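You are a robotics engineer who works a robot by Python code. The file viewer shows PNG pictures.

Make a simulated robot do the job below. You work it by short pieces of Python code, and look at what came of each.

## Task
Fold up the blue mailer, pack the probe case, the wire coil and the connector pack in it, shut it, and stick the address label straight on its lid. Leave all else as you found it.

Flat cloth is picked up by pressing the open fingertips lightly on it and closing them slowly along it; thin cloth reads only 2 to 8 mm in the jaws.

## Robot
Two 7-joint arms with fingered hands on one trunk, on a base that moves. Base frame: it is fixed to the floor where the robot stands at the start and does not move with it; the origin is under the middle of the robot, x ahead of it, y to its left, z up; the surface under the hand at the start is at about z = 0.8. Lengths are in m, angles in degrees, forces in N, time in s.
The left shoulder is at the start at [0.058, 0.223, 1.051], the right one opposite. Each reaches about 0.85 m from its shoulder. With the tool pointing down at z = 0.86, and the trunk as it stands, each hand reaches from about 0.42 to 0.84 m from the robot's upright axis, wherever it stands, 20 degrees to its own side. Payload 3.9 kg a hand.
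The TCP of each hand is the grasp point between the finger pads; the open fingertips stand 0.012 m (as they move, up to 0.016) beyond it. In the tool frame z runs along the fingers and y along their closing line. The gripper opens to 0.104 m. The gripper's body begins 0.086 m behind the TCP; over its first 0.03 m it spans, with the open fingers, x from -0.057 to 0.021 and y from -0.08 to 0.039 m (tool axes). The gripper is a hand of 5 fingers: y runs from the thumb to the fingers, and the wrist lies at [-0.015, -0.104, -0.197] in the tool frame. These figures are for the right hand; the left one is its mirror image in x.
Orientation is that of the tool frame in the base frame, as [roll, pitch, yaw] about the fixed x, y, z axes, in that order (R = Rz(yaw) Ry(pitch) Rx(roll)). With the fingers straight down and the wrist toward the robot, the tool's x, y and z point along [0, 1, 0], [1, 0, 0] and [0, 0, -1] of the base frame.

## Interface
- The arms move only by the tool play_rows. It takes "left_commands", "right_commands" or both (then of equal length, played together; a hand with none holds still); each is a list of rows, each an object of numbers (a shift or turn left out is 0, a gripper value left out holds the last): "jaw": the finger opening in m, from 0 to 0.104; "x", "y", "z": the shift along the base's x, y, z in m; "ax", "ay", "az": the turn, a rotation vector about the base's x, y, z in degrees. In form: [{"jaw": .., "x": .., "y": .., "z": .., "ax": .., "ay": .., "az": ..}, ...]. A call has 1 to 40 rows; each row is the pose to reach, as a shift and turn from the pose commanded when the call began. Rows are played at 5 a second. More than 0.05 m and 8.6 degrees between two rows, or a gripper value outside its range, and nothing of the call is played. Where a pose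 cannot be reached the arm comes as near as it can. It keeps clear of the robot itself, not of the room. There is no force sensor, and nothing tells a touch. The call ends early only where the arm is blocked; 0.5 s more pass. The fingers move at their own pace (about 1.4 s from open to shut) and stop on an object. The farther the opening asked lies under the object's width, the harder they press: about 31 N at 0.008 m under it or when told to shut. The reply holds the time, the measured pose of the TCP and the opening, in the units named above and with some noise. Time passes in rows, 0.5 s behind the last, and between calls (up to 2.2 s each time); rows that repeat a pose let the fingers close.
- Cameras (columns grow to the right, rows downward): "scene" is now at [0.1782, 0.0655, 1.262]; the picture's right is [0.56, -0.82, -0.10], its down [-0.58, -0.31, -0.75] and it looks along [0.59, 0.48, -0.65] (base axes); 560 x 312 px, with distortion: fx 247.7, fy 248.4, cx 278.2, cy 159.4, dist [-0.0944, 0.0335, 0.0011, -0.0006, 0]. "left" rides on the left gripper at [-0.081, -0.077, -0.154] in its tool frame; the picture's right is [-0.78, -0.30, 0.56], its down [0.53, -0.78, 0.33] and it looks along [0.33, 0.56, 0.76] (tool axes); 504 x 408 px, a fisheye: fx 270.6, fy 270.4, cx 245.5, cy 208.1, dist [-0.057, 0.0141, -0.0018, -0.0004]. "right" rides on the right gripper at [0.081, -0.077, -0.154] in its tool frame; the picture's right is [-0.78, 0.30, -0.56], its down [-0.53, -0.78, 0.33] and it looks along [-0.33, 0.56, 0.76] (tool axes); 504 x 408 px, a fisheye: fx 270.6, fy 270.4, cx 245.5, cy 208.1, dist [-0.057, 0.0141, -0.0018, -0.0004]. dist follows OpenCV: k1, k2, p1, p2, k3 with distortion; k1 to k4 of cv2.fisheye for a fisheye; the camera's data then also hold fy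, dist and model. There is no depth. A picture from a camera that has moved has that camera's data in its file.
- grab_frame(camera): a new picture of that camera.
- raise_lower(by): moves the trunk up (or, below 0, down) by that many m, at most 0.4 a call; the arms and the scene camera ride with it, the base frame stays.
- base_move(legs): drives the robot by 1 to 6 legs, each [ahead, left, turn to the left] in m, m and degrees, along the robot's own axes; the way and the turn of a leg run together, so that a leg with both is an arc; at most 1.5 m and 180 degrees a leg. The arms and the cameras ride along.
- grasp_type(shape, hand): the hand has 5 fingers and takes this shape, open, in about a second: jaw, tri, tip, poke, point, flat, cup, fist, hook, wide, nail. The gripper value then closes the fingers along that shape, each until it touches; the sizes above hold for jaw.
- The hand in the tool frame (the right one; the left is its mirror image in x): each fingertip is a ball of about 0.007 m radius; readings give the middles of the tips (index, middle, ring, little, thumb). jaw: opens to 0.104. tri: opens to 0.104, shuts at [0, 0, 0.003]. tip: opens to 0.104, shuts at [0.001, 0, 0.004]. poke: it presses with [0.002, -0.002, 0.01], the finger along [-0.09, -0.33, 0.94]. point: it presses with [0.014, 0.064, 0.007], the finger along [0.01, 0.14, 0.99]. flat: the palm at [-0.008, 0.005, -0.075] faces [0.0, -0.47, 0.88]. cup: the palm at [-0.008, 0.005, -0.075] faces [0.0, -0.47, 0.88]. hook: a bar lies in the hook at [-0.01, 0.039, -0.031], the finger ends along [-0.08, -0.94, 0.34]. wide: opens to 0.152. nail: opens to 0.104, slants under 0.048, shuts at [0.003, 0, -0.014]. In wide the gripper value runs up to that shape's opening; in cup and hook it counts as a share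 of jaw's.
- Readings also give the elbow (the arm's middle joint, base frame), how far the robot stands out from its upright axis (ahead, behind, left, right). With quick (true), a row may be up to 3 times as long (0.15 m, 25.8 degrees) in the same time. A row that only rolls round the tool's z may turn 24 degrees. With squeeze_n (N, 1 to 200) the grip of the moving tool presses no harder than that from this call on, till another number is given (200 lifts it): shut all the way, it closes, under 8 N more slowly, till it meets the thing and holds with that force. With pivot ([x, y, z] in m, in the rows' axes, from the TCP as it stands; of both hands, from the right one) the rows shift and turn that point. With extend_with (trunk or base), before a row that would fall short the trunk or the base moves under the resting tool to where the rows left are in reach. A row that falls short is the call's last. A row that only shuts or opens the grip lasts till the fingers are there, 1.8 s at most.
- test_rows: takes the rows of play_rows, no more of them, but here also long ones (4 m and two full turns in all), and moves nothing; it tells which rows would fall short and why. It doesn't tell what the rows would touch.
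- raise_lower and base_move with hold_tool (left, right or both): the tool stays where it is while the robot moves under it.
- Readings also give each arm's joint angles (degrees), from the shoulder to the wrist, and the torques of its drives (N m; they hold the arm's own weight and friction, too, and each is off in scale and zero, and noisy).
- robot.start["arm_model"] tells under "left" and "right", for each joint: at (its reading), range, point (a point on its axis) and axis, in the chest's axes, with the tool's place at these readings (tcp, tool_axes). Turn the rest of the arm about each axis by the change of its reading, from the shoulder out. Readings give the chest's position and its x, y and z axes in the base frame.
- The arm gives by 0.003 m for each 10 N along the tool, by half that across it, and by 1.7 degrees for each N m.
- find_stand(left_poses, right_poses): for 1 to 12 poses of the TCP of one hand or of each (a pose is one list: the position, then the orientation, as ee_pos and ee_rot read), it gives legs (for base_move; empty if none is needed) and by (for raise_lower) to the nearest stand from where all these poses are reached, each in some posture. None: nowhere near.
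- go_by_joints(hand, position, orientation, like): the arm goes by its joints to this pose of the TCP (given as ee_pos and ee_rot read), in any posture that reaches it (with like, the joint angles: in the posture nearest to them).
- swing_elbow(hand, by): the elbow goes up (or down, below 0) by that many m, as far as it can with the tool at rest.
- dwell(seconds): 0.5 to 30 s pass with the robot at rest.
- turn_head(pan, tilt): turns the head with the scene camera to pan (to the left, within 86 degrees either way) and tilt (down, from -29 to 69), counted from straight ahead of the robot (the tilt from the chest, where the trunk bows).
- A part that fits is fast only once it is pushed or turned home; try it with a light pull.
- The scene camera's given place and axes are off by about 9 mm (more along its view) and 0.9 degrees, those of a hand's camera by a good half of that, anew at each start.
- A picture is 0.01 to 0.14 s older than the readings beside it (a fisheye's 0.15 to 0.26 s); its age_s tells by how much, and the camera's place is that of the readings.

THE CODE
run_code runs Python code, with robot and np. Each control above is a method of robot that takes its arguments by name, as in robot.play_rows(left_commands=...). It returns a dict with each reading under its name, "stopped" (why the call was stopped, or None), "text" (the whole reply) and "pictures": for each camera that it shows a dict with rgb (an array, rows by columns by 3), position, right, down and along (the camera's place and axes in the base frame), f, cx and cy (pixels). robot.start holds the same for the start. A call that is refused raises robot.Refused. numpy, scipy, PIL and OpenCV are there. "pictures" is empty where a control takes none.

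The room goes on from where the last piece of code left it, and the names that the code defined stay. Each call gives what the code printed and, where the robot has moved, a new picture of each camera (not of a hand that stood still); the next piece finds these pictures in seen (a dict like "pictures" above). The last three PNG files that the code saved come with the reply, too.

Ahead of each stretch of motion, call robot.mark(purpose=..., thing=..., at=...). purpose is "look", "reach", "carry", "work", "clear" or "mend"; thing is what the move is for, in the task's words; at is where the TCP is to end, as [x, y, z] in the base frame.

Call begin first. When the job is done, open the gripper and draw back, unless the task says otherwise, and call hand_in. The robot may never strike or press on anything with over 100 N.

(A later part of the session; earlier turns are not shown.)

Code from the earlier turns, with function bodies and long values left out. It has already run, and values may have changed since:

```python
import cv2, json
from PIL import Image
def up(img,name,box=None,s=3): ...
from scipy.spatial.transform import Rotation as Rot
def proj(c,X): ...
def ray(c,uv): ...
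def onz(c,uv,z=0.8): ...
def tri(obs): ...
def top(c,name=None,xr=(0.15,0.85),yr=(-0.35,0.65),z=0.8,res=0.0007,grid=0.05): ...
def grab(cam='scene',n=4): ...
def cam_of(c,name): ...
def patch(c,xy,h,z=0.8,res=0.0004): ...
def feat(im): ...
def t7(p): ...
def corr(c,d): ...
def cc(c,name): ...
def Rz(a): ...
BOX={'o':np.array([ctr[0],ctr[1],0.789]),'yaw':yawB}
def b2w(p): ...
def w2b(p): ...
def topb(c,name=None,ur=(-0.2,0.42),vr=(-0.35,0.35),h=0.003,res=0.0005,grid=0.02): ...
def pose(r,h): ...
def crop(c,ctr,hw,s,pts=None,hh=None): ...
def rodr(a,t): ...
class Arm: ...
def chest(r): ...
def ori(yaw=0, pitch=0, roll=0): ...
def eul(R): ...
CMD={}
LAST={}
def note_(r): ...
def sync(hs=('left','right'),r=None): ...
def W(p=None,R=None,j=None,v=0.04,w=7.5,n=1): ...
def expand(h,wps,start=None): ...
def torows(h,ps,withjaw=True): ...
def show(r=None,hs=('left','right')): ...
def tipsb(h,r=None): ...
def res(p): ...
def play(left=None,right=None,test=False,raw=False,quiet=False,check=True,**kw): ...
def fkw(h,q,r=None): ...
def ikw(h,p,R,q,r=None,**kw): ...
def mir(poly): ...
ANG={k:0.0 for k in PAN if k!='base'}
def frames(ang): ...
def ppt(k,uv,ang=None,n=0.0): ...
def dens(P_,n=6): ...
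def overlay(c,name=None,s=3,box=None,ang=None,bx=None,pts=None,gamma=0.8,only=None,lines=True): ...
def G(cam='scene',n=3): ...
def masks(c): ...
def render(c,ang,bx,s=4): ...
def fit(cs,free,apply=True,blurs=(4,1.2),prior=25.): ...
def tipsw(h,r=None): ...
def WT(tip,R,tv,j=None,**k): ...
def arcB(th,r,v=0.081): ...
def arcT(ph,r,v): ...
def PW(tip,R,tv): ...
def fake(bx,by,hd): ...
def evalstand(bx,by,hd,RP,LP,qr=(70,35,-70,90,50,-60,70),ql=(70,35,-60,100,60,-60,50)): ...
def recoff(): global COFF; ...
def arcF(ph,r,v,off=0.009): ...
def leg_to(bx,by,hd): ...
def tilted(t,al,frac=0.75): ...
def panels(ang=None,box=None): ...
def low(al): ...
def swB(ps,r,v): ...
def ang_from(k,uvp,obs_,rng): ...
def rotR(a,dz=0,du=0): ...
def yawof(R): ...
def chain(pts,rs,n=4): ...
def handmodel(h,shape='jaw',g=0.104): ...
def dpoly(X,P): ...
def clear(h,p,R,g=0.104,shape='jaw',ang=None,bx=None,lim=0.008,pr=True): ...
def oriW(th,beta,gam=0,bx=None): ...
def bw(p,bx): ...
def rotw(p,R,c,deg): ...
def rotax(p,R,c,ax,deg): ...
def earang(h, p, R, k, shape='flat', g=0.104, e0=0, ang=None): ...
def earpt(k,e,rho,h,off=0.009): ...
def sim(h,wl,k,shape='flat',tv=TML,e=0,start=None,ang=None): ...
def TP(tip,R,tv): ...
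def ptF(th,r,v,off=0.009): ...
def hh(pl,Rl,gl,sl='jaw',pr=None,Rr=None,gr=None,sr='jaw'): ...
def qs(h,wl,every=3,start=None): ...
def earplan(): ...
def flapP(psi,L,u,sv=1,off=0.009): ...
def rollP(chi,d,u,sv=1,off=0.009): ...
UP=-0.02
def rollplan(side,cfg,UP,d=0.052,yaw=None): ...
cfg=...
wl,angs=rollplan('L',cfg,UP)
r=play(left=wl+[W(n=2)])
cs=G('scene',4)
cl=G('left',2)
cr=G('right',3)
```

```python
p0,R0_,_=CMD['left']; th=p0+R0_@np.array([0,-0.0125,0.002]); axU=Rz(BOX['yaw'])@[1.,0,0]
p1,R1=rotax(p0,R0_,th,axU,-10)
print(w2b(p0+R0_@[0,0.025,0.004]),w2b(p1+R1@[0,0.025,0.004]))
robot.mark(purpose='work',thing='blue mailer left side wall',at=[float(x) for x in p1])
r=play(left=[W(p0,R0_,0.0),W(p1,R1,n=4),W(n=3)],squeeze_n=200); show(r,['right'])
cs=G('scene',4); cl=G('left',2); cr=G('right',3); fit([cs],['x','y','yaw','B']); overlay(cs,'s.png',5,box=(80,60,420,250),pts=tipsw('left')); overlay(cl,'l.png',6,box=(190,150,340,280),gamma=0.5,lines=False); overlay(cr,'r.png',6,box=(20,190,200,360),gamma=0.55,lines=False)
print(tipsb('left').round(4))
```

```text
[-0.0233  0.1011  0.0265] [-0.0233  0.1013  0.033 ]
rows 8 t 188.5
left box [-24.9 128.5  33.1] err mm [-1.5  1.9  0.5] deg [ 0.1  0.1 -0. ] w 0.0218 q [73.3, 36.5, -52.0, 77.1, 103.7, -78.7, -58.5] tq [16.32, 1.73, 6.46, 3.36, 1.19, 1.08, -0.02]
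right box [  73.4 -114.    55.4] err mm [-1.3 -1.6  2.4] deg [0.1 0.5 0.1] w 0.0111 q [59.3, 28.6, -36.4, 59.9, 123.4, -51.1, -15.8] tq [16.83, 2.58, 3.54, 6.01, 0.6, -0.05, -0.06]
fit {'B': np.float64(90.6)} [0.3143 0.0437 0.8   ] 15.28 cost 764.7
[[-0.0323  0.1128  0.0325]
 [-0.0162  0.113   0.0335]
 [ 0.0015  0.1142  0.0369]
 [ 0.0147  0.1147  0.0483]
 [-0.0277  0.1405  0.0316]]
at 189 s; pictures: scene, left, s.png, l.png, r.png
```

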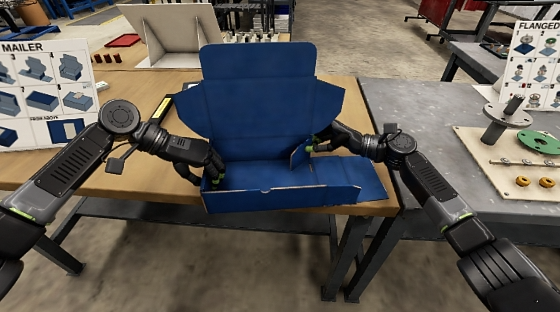

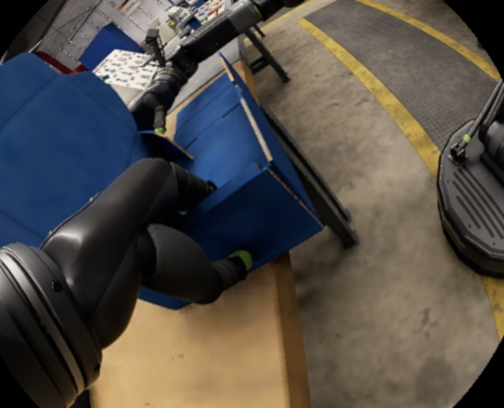

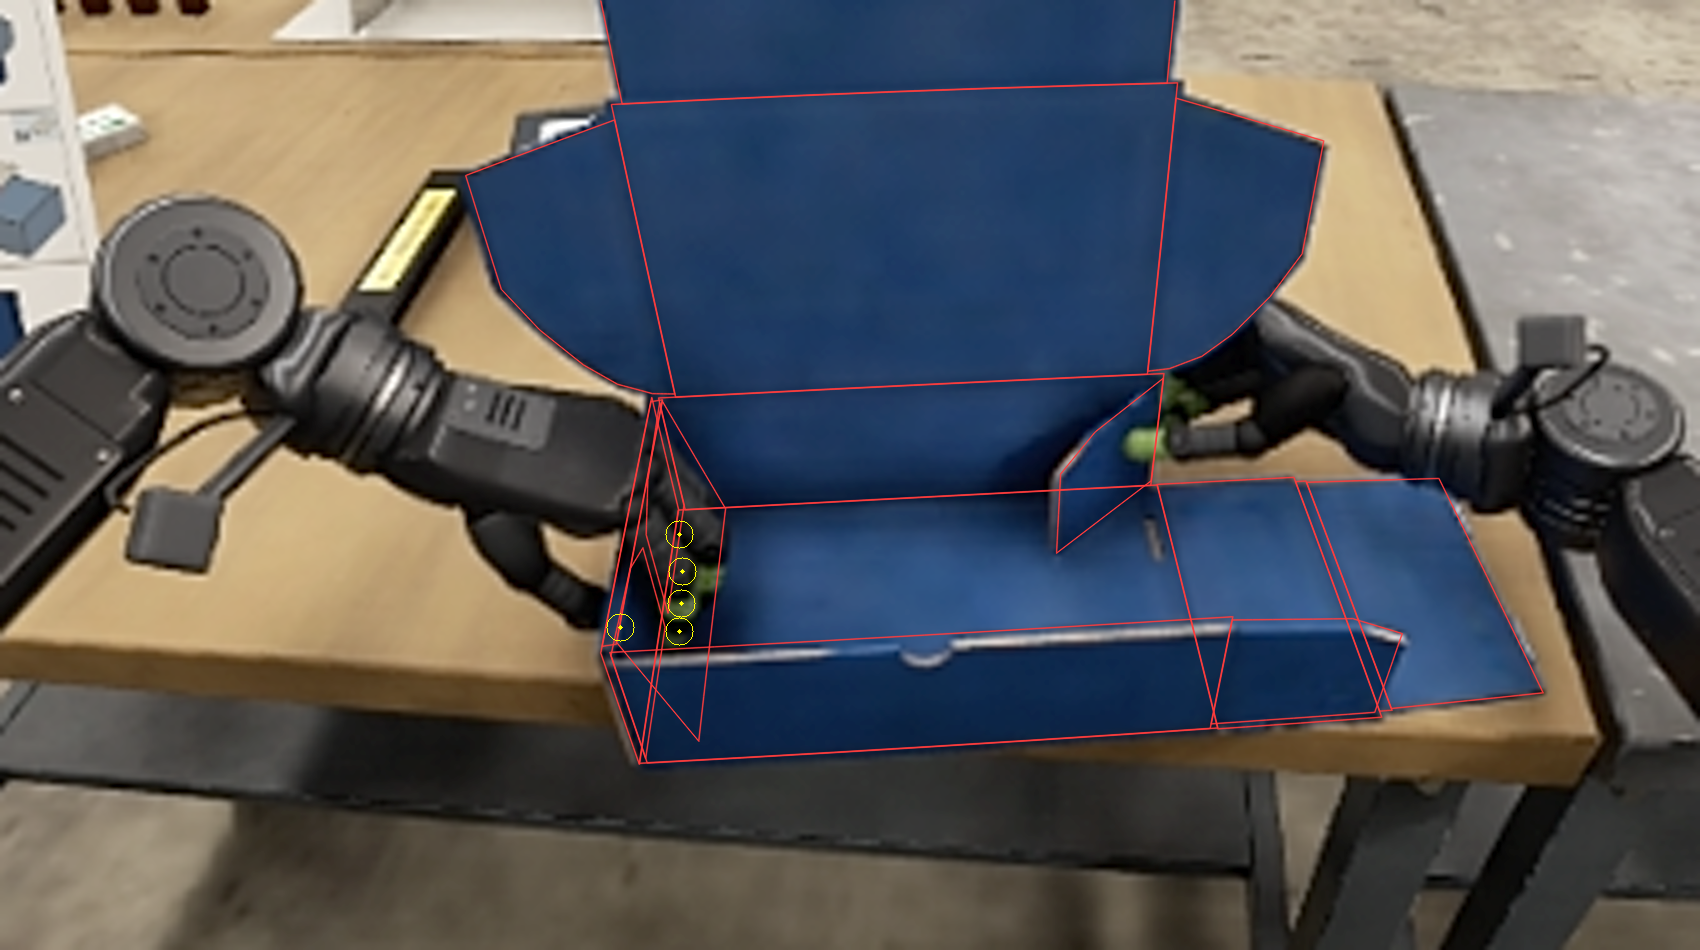

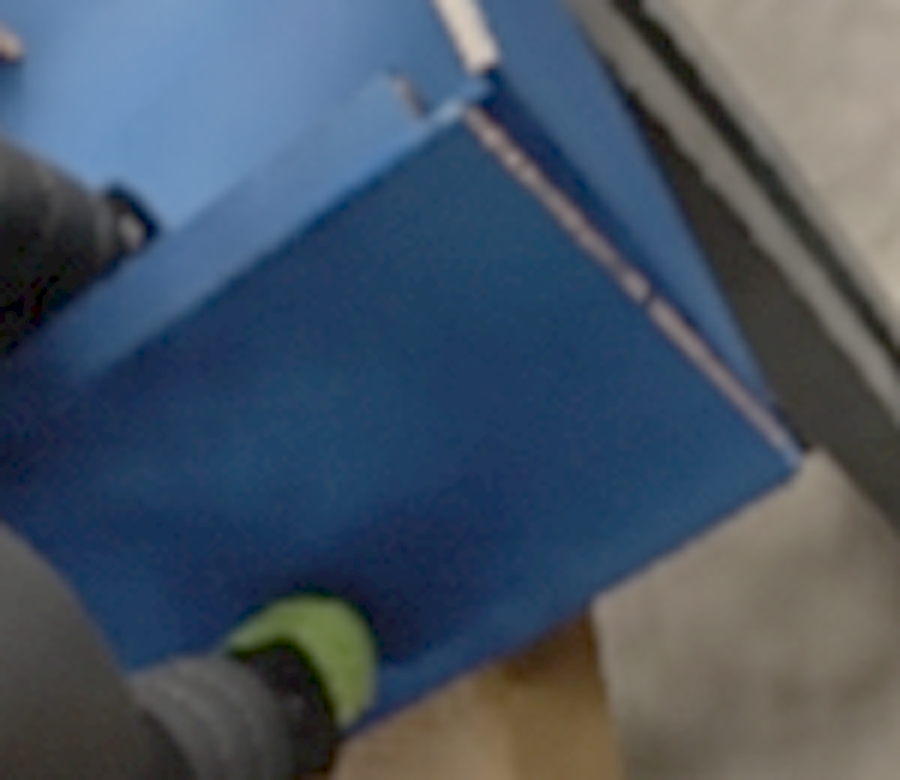

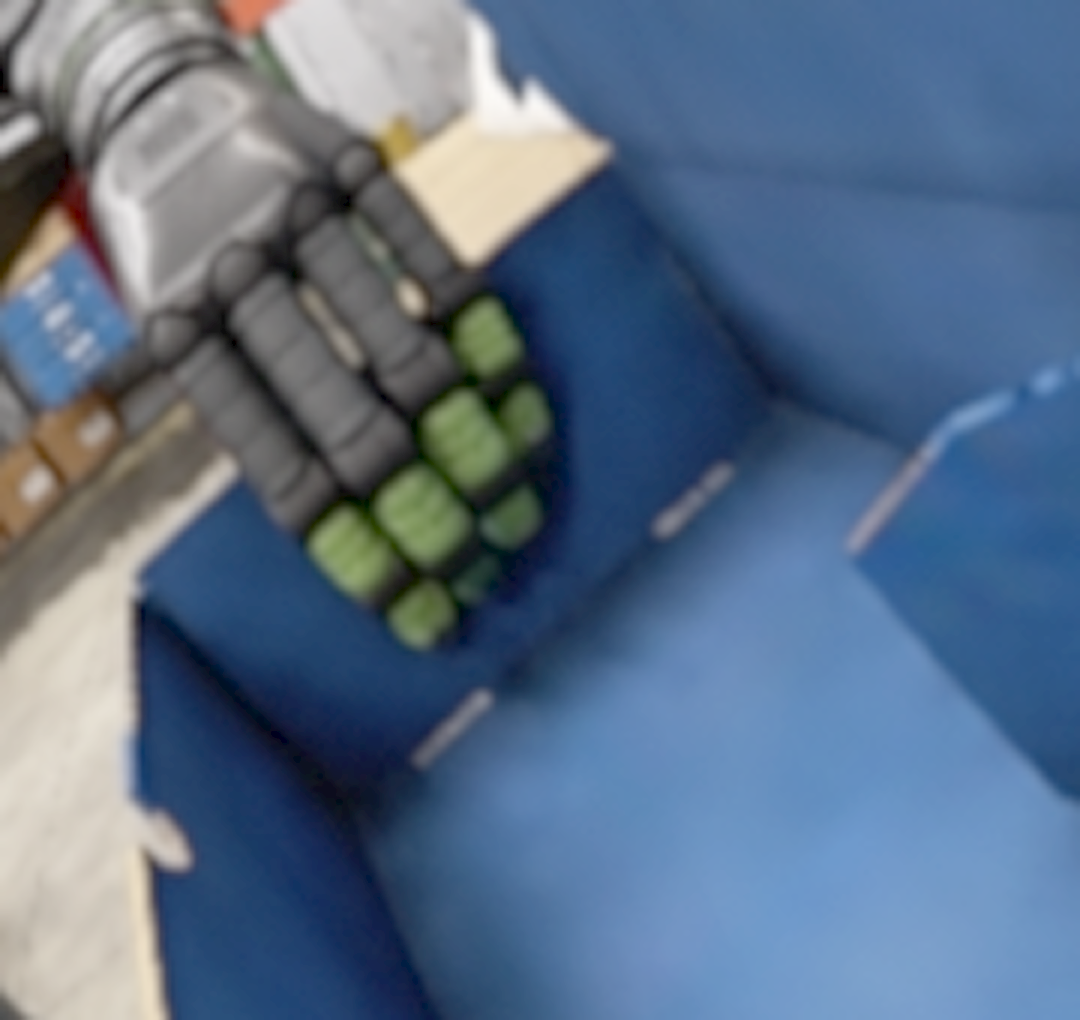

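```python
for px in ((415,765),(490,692),(657,533),(732,467)):
    uv=(20+px[0]/6-.42,190+px[1]/6-.42)
    print([w2b(onz(cr,uv,z)).round(4) for z in (0.803,0.806)])
print(LAST['left_fingertips'],LAST['right_fingertips'])
im=overlay(cr,None,8,box=(60,240,170,340),gamma=0.55,lines=False)
for u0,u1 in ((-0.06,-0.027),(0.027,0.06)):
    P=b2w(np.array([[u0,0.122,0.0027],[u1,0.122,0.0027],[u1,0.126,0.0027],[u0,0.126,0.0027]])) if False else np.array([b2w(x) for x in ([u0,0.122,0.0027],[u1,0.122,0.0027],[u1,0.126,0.0027],[u0,0.126,0.0027])])
    q=((proj(cr,P)-[60,240]+.5)*8-.5).astype(np.int32); cv2.polylines(im,[q],True,(255,60,60),1,cv2.LINE_AA)
Image.fromarray(im).save('r.png')
overlay(cr,'r2.png',2)
```

```text
[array([[-0.0602,  0.1204,  0.003 ]]), array([[-0.0592,  0.1132,  0.006 ]])]
[array([[-0.0322,  0.1211,  0.003 ]]), array([[-0.0317,  0.1139,  0.006 ]])]
[array([[0.0284, 0.1224, 0.003 ]]), array([[0.0277, 0.1151, 0.006 ]])]
[array([[0.0544, 0.121 , 0.003 ]]), array([[0.0532, 0.1137, 0.006 ]])]
[[-0.0056, 0.0196, 0.004], [0.0105, 0.0196, 0.003], [0.0282, 0.0191, -0.0006], [0.0414, 0.0206, -0.012], [-0.0009, -0.0078, 0.0002]] [[0.0069, 0.016, 0.0031], [-0.0122, 0.0113, 0.004], [-0.027, 0.0063, -0.0016], [-0.042, 0.0115, -0.0114], [-0.0013, -0.0121, 0.0029]]
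at 189 s; pictures: r.png, r2.png
```

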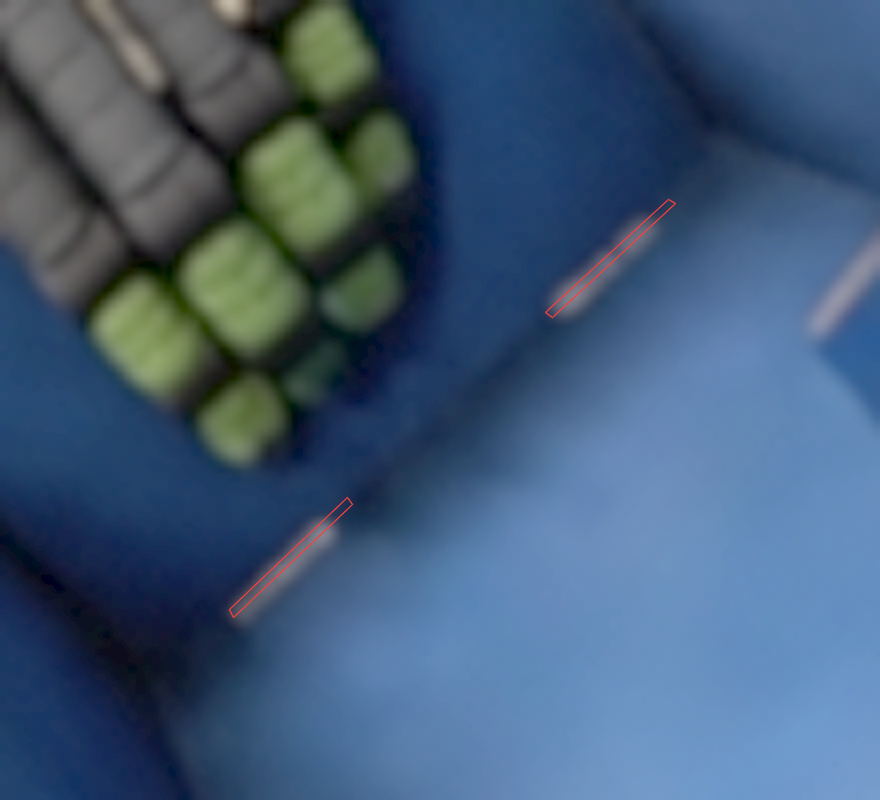

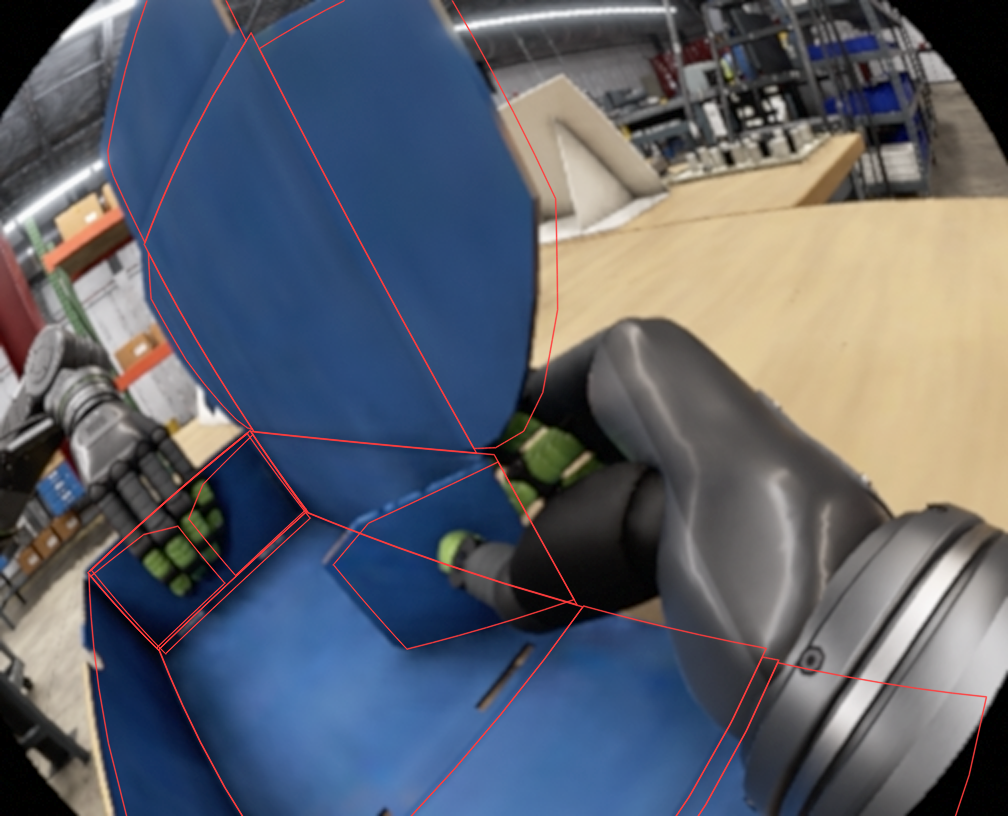

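```python
p0,R0_,_=CMD['left']; th=p0+R0_@np.array([0,-0.008,0.002]); ev=Rz(BOX['yaw'])@[0,1.,0]
p1,R1=rotax(p0,R0_,th,axU,-7); p1=p1+0.003*ev
p2,R2=rotax(p0,R0_,th,axU,12); p2=p2+0.003*ev
r=play(left=[W(p1,R1,n=3),W(n=2)]); print(r['left_fingertips'])
cr1=G('right',3); overlay(cr1,'r1.png',8,box=(60,240,170,340),gamma=0.55,lines=False)
r=play(left=[W(p2,R2,n=5),W(n=1)]); show(r,['right']); print(r['left_fingertips'])
cs=G('scene',4); cl=G('left',2); cr=G('right',3); fit([cs],['x','y','yaw','B']); overlay(cr,'r.png',8,box=(60,240,170,340),gamma=0.55,lines=False); overlay(cl,'l.png',6,box=(190,150,340,280),gamma=0.5,lines=False)
print(tipsb('left').round(4))
```

```text
rows 5 t 190.1
left box [-25.3 137.1  30.2] err mm [-0.   2.7 -3.3] deg [ 1.4  0.2 -1.1] w 0.015 q [70.5, 36.8, -48.7, 74.9, 108.1, -78.9, -63.8] tq [19.01, 1.96, 7.42, 2.6, 1.53, 1.8, 0.18]
[[-0.0031, 0.0132, 0.0033], [0.0107, 0.0148, 0.0026], [0.0276, 0.0161, -0.0012], [0.043, 0.0186, -0.0117], [-0.0006, -0.0042, 0.0002]]
rows 6 t 191.5
left box [-24.4 135.   30.7] err mm [ 0.8  1.6 -0.3] deg [-0.4  0.1 -0.3] w 0.0147 q [79.2, 34.6, -58.5, 77.9, 96.8, -82.2, -52.6] tq [16.8, 1.16, 5.57, 2.43, 0.49, 1.09, -0.07]
right box [  72.2 -111.8   56. ] err mm [ 0.4 -3.4  3. ] deg [-0.   0.6  0.1] w 0.0115 q [59.3, 28.6, -36.3, 59.8, 123.4, -51.0, -15.8] tq [16.47, 1.27, 3.07, 7.24, 0.72, -0.11, 0.01]
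[[-0.0021, 0.0131, 0.0032], [0.0114, 0.0149, 0.0008], [0.0276, 0.0146, -0.0014], [0.0429, 0.0147, -0.0128], [0.0003, -0.0045, 0.0005]]
fit {'B': np.float64(90.7)} [0.3132 0.0447 0.8   ] 15.35 cost 772.8
[[-0.0256  0.1208  0.0271]
 [-0.0121  0.1188  0.0295]
 [ 0.0041  0.119   0.0316]
 [ 0.0194  0.1185  0.043 ]
 [-0.0231  0.1383  0.0303]]
at 191 s; pictures: scene, left, r1.png, r.png, l.png
```

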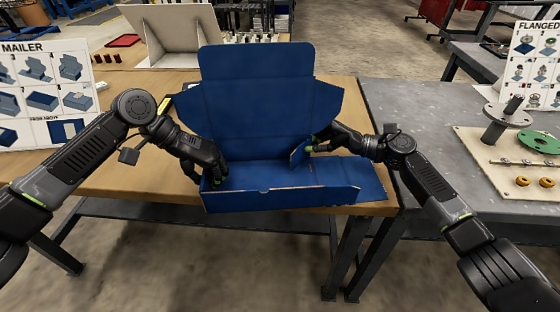

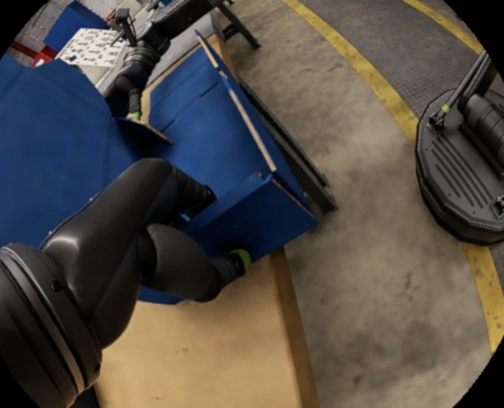

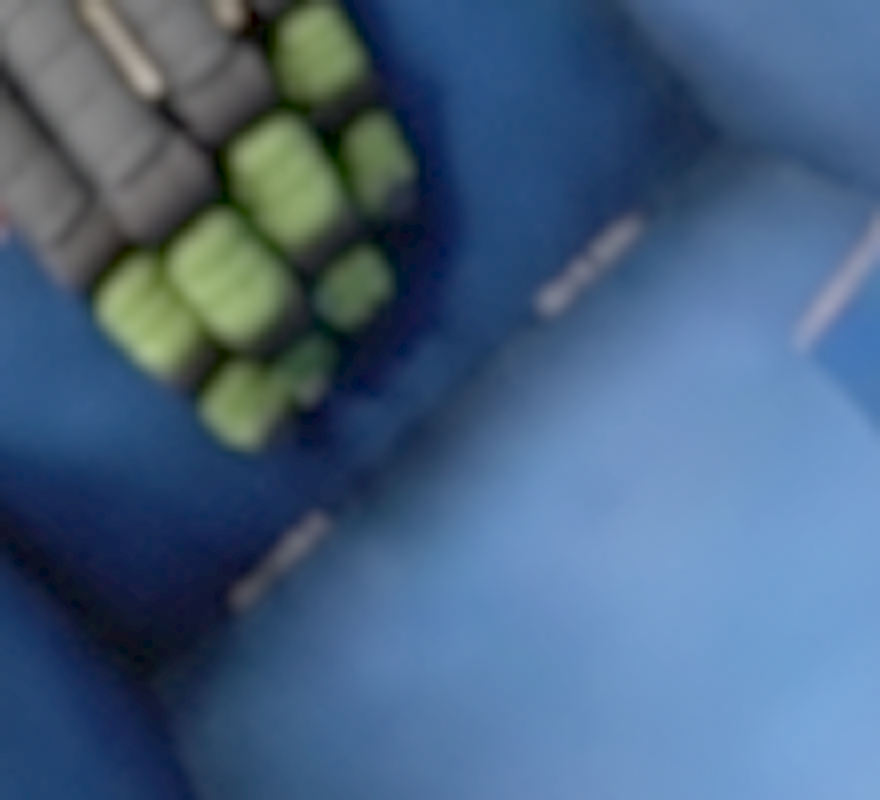

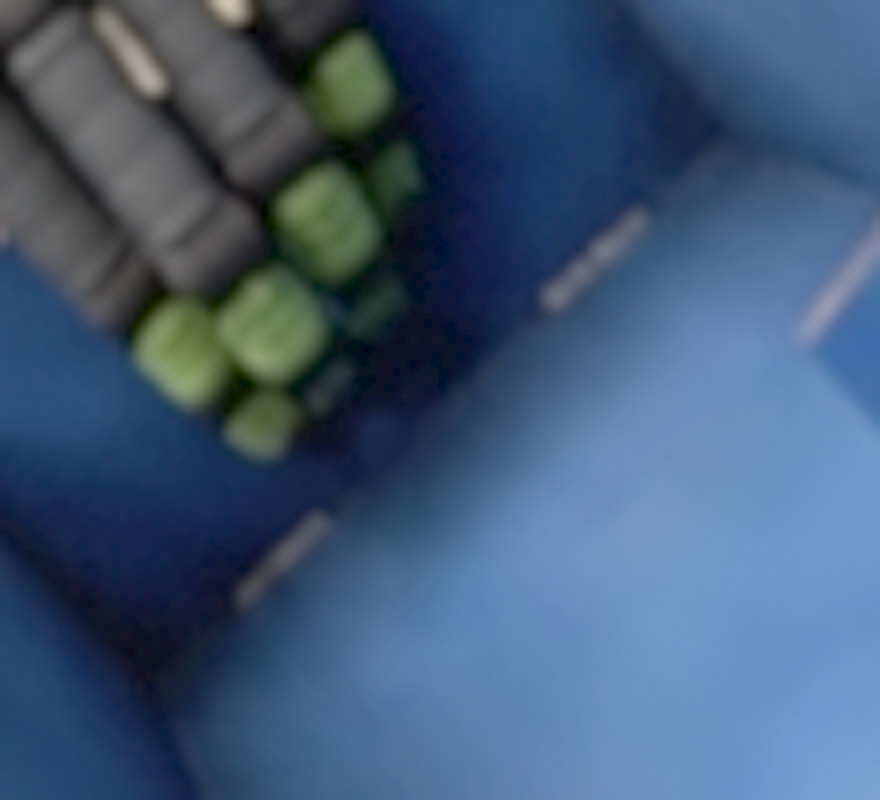

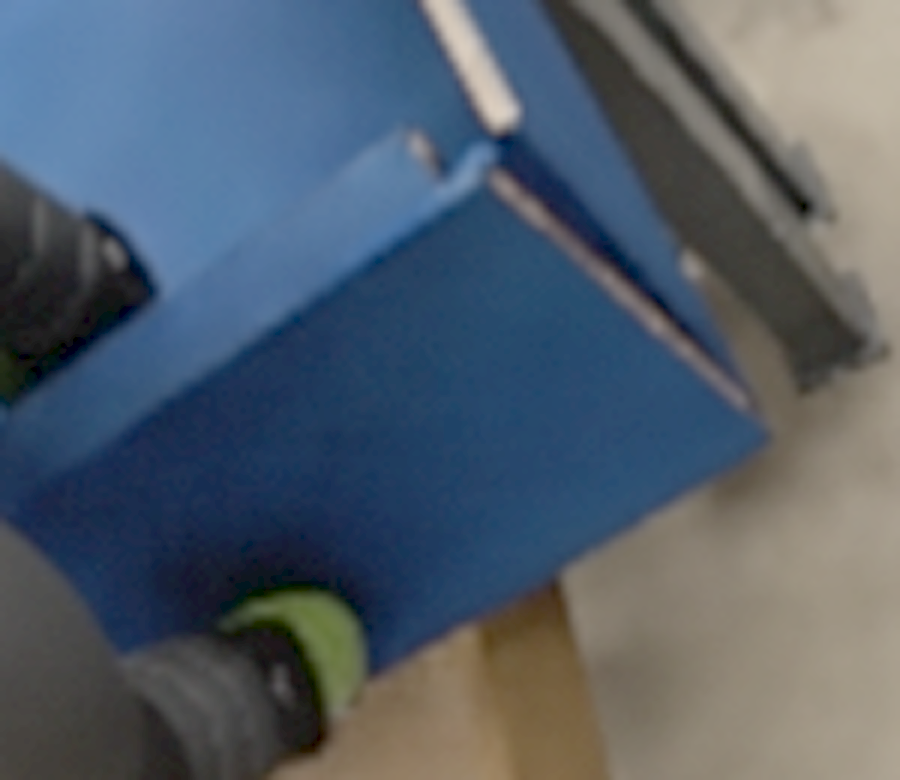

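```python
p0,R0_,_=CMD['left']
p1=b2w([-0.024,0.129,0.031])
r=play(left=[W(p1,R0_,0.04,n=3),W(n=1)]); show(r,['right']); print(r['left_fingertips'])
ANG.update(sL=90,iL=90)
cs=G('scene',4); cl=G('left',2); cr=G('right',3); fit([cs],['x','y','yaw','B']); overlay(cr,'r.png',6,box=(20,190,200,360),gamma=0.55,lines=False); overlay(cl,'l.png',6,box=(190,150,340,280),gamma=0.5,lines=False); overlay(cs,'s.png',8,box=(170,110,290,230),pts=tipsw('left'))
print(tipsb('left').round(4))
for px in ((415,765),(490,692),(657,533),(732,467)): pass
```

```text
rows 4 t 192.7
left box [-23.3 129.6  30.4] err mm [ 0.7  0.6 -0.6] deg [ 0.   0.1 -0.2] w 0.0403 q [79.3, 34.1, -58.7, 78.0, 96.4, -82.0, -52.0] tq [16.2, 1.8, 6.3, 2.62, 0.55, 0.42, -0.04]
right box [  72. -111.   55.] err mm [-0.6 -1.2  2. ] deg [-0.   0.5  0.3] w 0.0115 q [59.2, 28.5, -36.4, 60.0, 123.4, -51.0, -15.7] tq [16.44, 2.72, 3.73, 6.05, 0.72, 0.38, -0.01]
[[-0.0043, 0.0279, 0.0044], [0.0115, 0.0294, 0.0027], [0.0276, 0.0273, 0.0004], [0.0431, 0.0292, -0.0118], [-0.0002, -0.0291, 0.0022]]
fit {'B': np.float64(90.5)} [0.3098 0.0458 0.8   ] 15.85 cost 788.2
[[-0.0239  0.1001  0.025 ]
 [-0.0081  0.0984  0.0267]
 [ 0.008   0.1002  0.029 ]
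 [ 0.0235  0.0977  0.0411]
 [-0.0191  0.157   0.0292]]
at 193 s; pictures: scene, left, r.png, l.png, s.png
```

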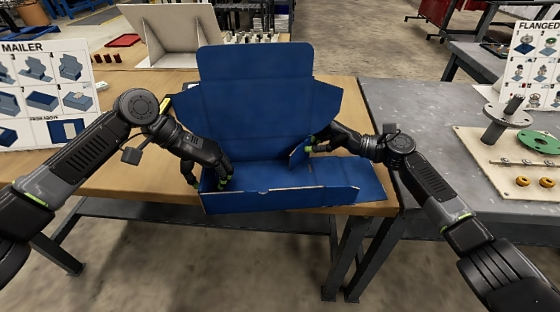

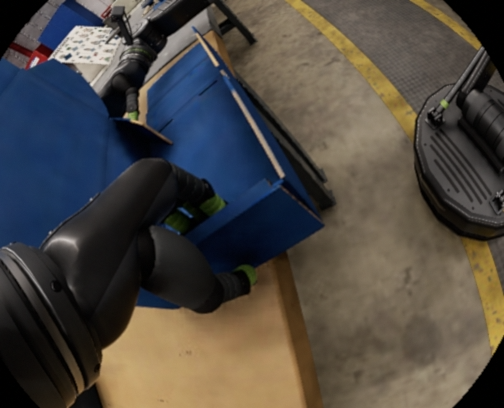

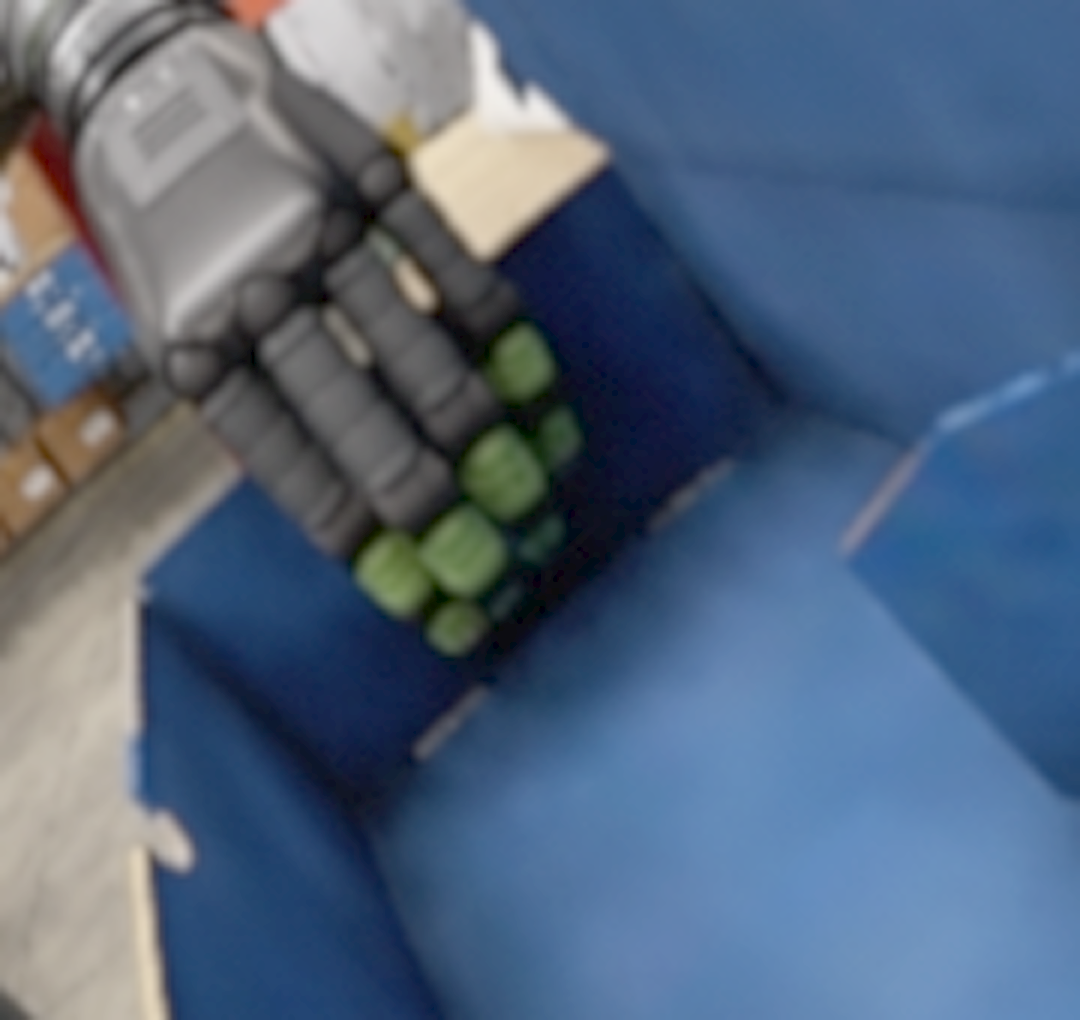

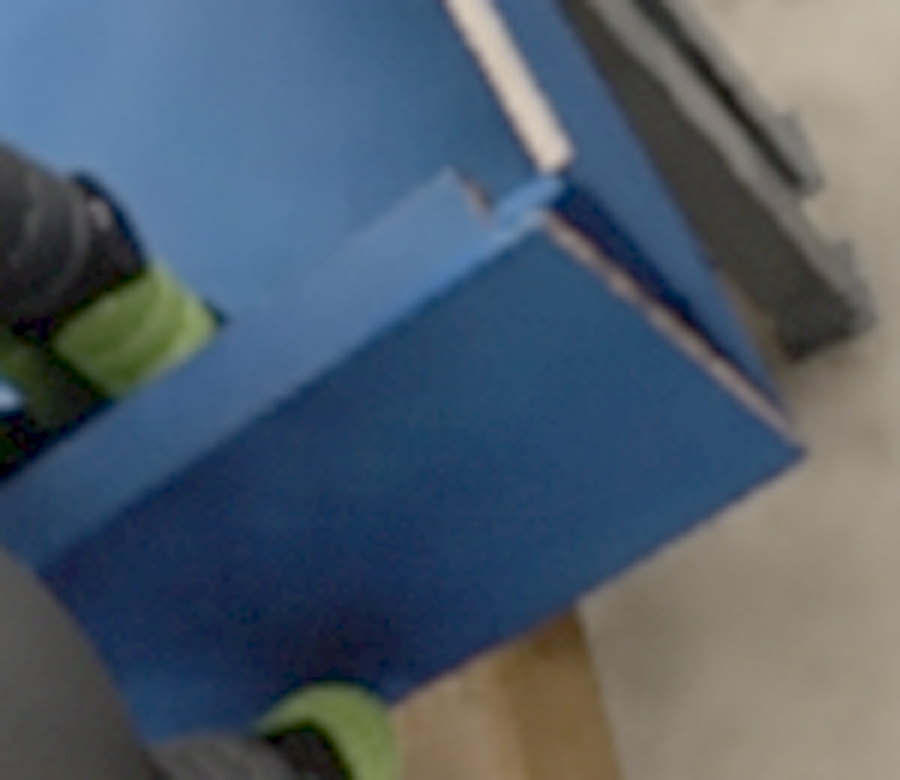

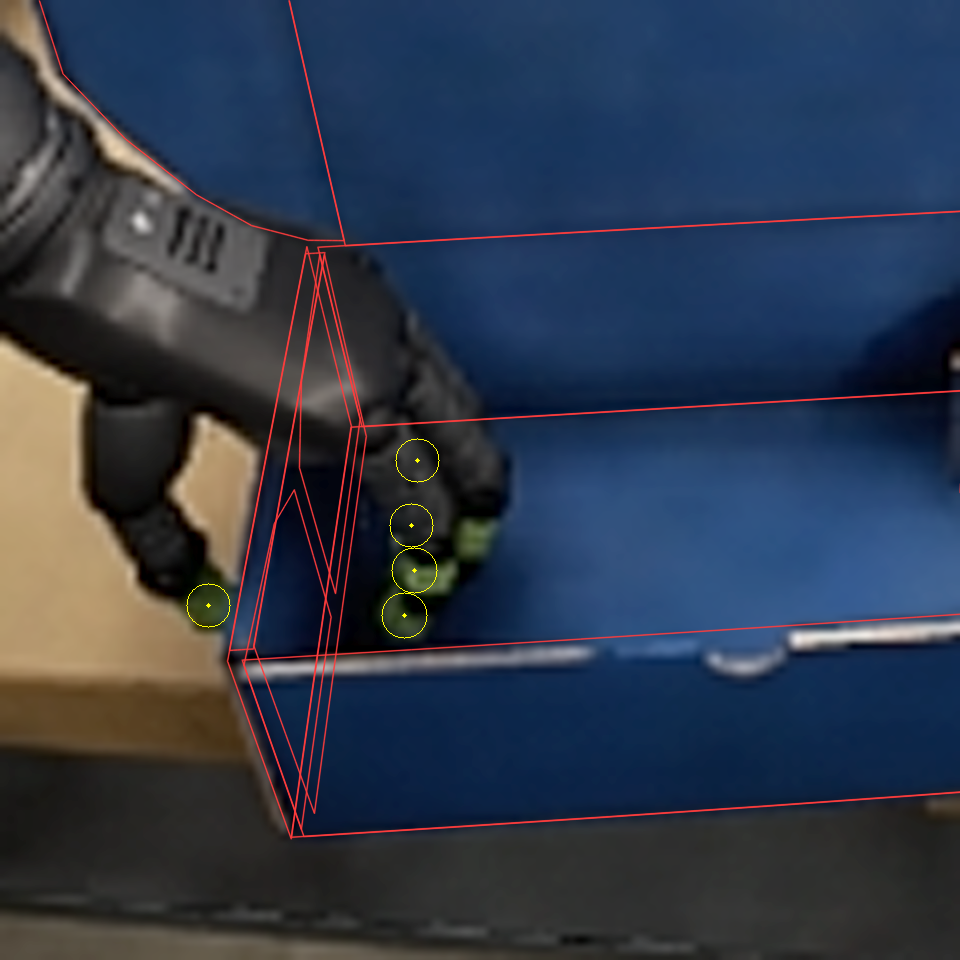

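```python
ANG.update(F=89,sL=90,iL=90,oL=90)
pl=b2w([-0.016,0.1285,0.045]); Rl=ori(-90,2)
pr,Rr,_=CMD['right']
def slerp(Ra,Rb,t): return Rot.from_rotvec(Rot.from_matrix(Rb@Ra.T).as_rotvec()*t).as_matrix()@Ra
Rp=ori(86,14,-20)
wr=[W(n=4),W(pr+[0,0,0.002],Rr,0.05,n=4),W(b2w([0.074,-0.15,0.074]),Rr,v=0.02),W(b2w([0.045,-0.215,0.105]),slerp(Rr,Rp,0.15),0.07),W(b2w([-0.005,-0.19,0.14]),slerp(Rr,Rp,0.6),0.09),W(b2w([-0.01,-0.12,0.15]),Rp,0.104)]
for i,(p,R,j) in enumerate(expand('right',wr)):
    if i>6: print(i,hh(pl,Rl,0.01,pr=p,Rr=R,gr=j),end=''); clear('right',p,R,j,ang=dict(B=85,eBR=115))
r=play(left=[W(pl,Rl,0.03,n=2),W(j=0.0),W(n=1)],right=wr,test=True)
```

```text
7 0.194   index-B:5 index-lid:8 index-wR:7 thumb-eBR:0
8 0.205   index-B:4 index-lid:5 index-wR:6
9 0.217   index-B:4 index-eBR:6 index-lid:6 index-wR:4
10 0.228   index-wR:3
11 0.253   index-wR:-5
12 0.279   
13 0.271   
14 0.263   
15 0.255   
16 0.248   
17 0.241   
18 0.235   
19 0.218   
20 0.202   
21 0.185   
22 0.169   
23 0.152   
24 rows: every row is in reach
left fingertips at the last pose, as now bent (base frame): [[0.263, 0.138, 0.842], [0.278, 0.141, 0.843], [0.293, 0.147, 0.846], [0.308, 0.15, 0.858], [0.251, 0.194, 0.842]]
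right fingertips at the last pose, as now bent (base frame): [[0.323, -0.058, 0.951], [0.342, -0.06, 0.955], [0.356, -0.065, 0.965], [0.366, -0.061, 0.981], [0.335, -0.084, 0.948]]
at 193 s; pictures: scene
```

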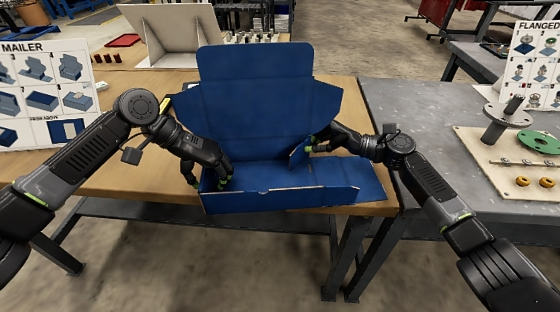

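```python
wr=[W(n=4),W(pr+[0,0,0.001],Rr,0.05,n=4),W(b2w([0.076,-0.15,0.068]),Rr,v=0.02),W(b2w([0.07,-0.205,0.08]),Rr,v=0.03),W(b2w([0.03,-0.225,0.105]),slerp(Rr,Rp,0.2),0.07),W(b2w([-0.005,-0.19,0.14]),slerp(Rr,Rp,0.6),0.09),W(b2w([-0.01,-0.12,0.15]),Rp,0.104)]
for i,(p,R,j) in enumerate(expand('right',wr)):
    if 9<i<17: clear('right',p,R,j,ang=dict(B=85,eBR=115))
robot.mark(purpose='clear',thing='blue mailer back wall',at=[float(x) for x in wr[-1]['p']])
r=play(left=[W(pl,Rl,0.03,n=2),W(j=0.0),W(n=1)],right=wr,squeeze_n=24)
ANG.update(B=86,eBR=115)
cs=G('scene',4); cl=G('left',2); cr=G('right',3); fit([cs],['x','y','yaw','B']); overlay(cs,'s.png',3); overlay(cl,'l.png',2); overlay(cr,'r.png',2)
print(tipsb('left').round(4)); print(r['stands out'] if 'stands out' in r else [k for k in r])
```

```text
index-wR:6
   
   
   
   
   
   
rows 26 t 201.5
left box [-16.  129.1  44.9] err mm [ 0.   0.6 -0.1] deg [ 0.   0.3 -0.2] w 0.0047 q [79.0, 34.6, -56.2, 76.8, 99.2, -82.0, -53.3] tq [16.89, 2.36, 6.49, 2.05, 0.65, 0.46, -0.15]
right box [ -10.9 -120.8  152.6] err mm [-0.9 -0.8  2.6] deg [ 0.3  0.2 -0.2] w 0.0978 q [77.5, 40.5, -44.9, 94.9, 93.7, -69.4, -46.4] tq [16.2, 1.54, 5.23, 1.65, 0.32, 1.19, 0.12]
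fit {'B': np.float64(83.8)} [0.3177 0.0496 0.8   ] 19.33 cost 697.0
[[-0.024   0.1195  0.0424]
 [-0.0067  0.1188  0.0407]
 [ 0.0099  0.1182  0.0445]
 [ 0.0256  0.1172  0.0584]
 [-0.0178  0.1376  0.0421]]
[0.648, 0.413, 0.469, 0.512]
at 207 s; pictures: scene, right, left, s.png, l.png, r.png
```

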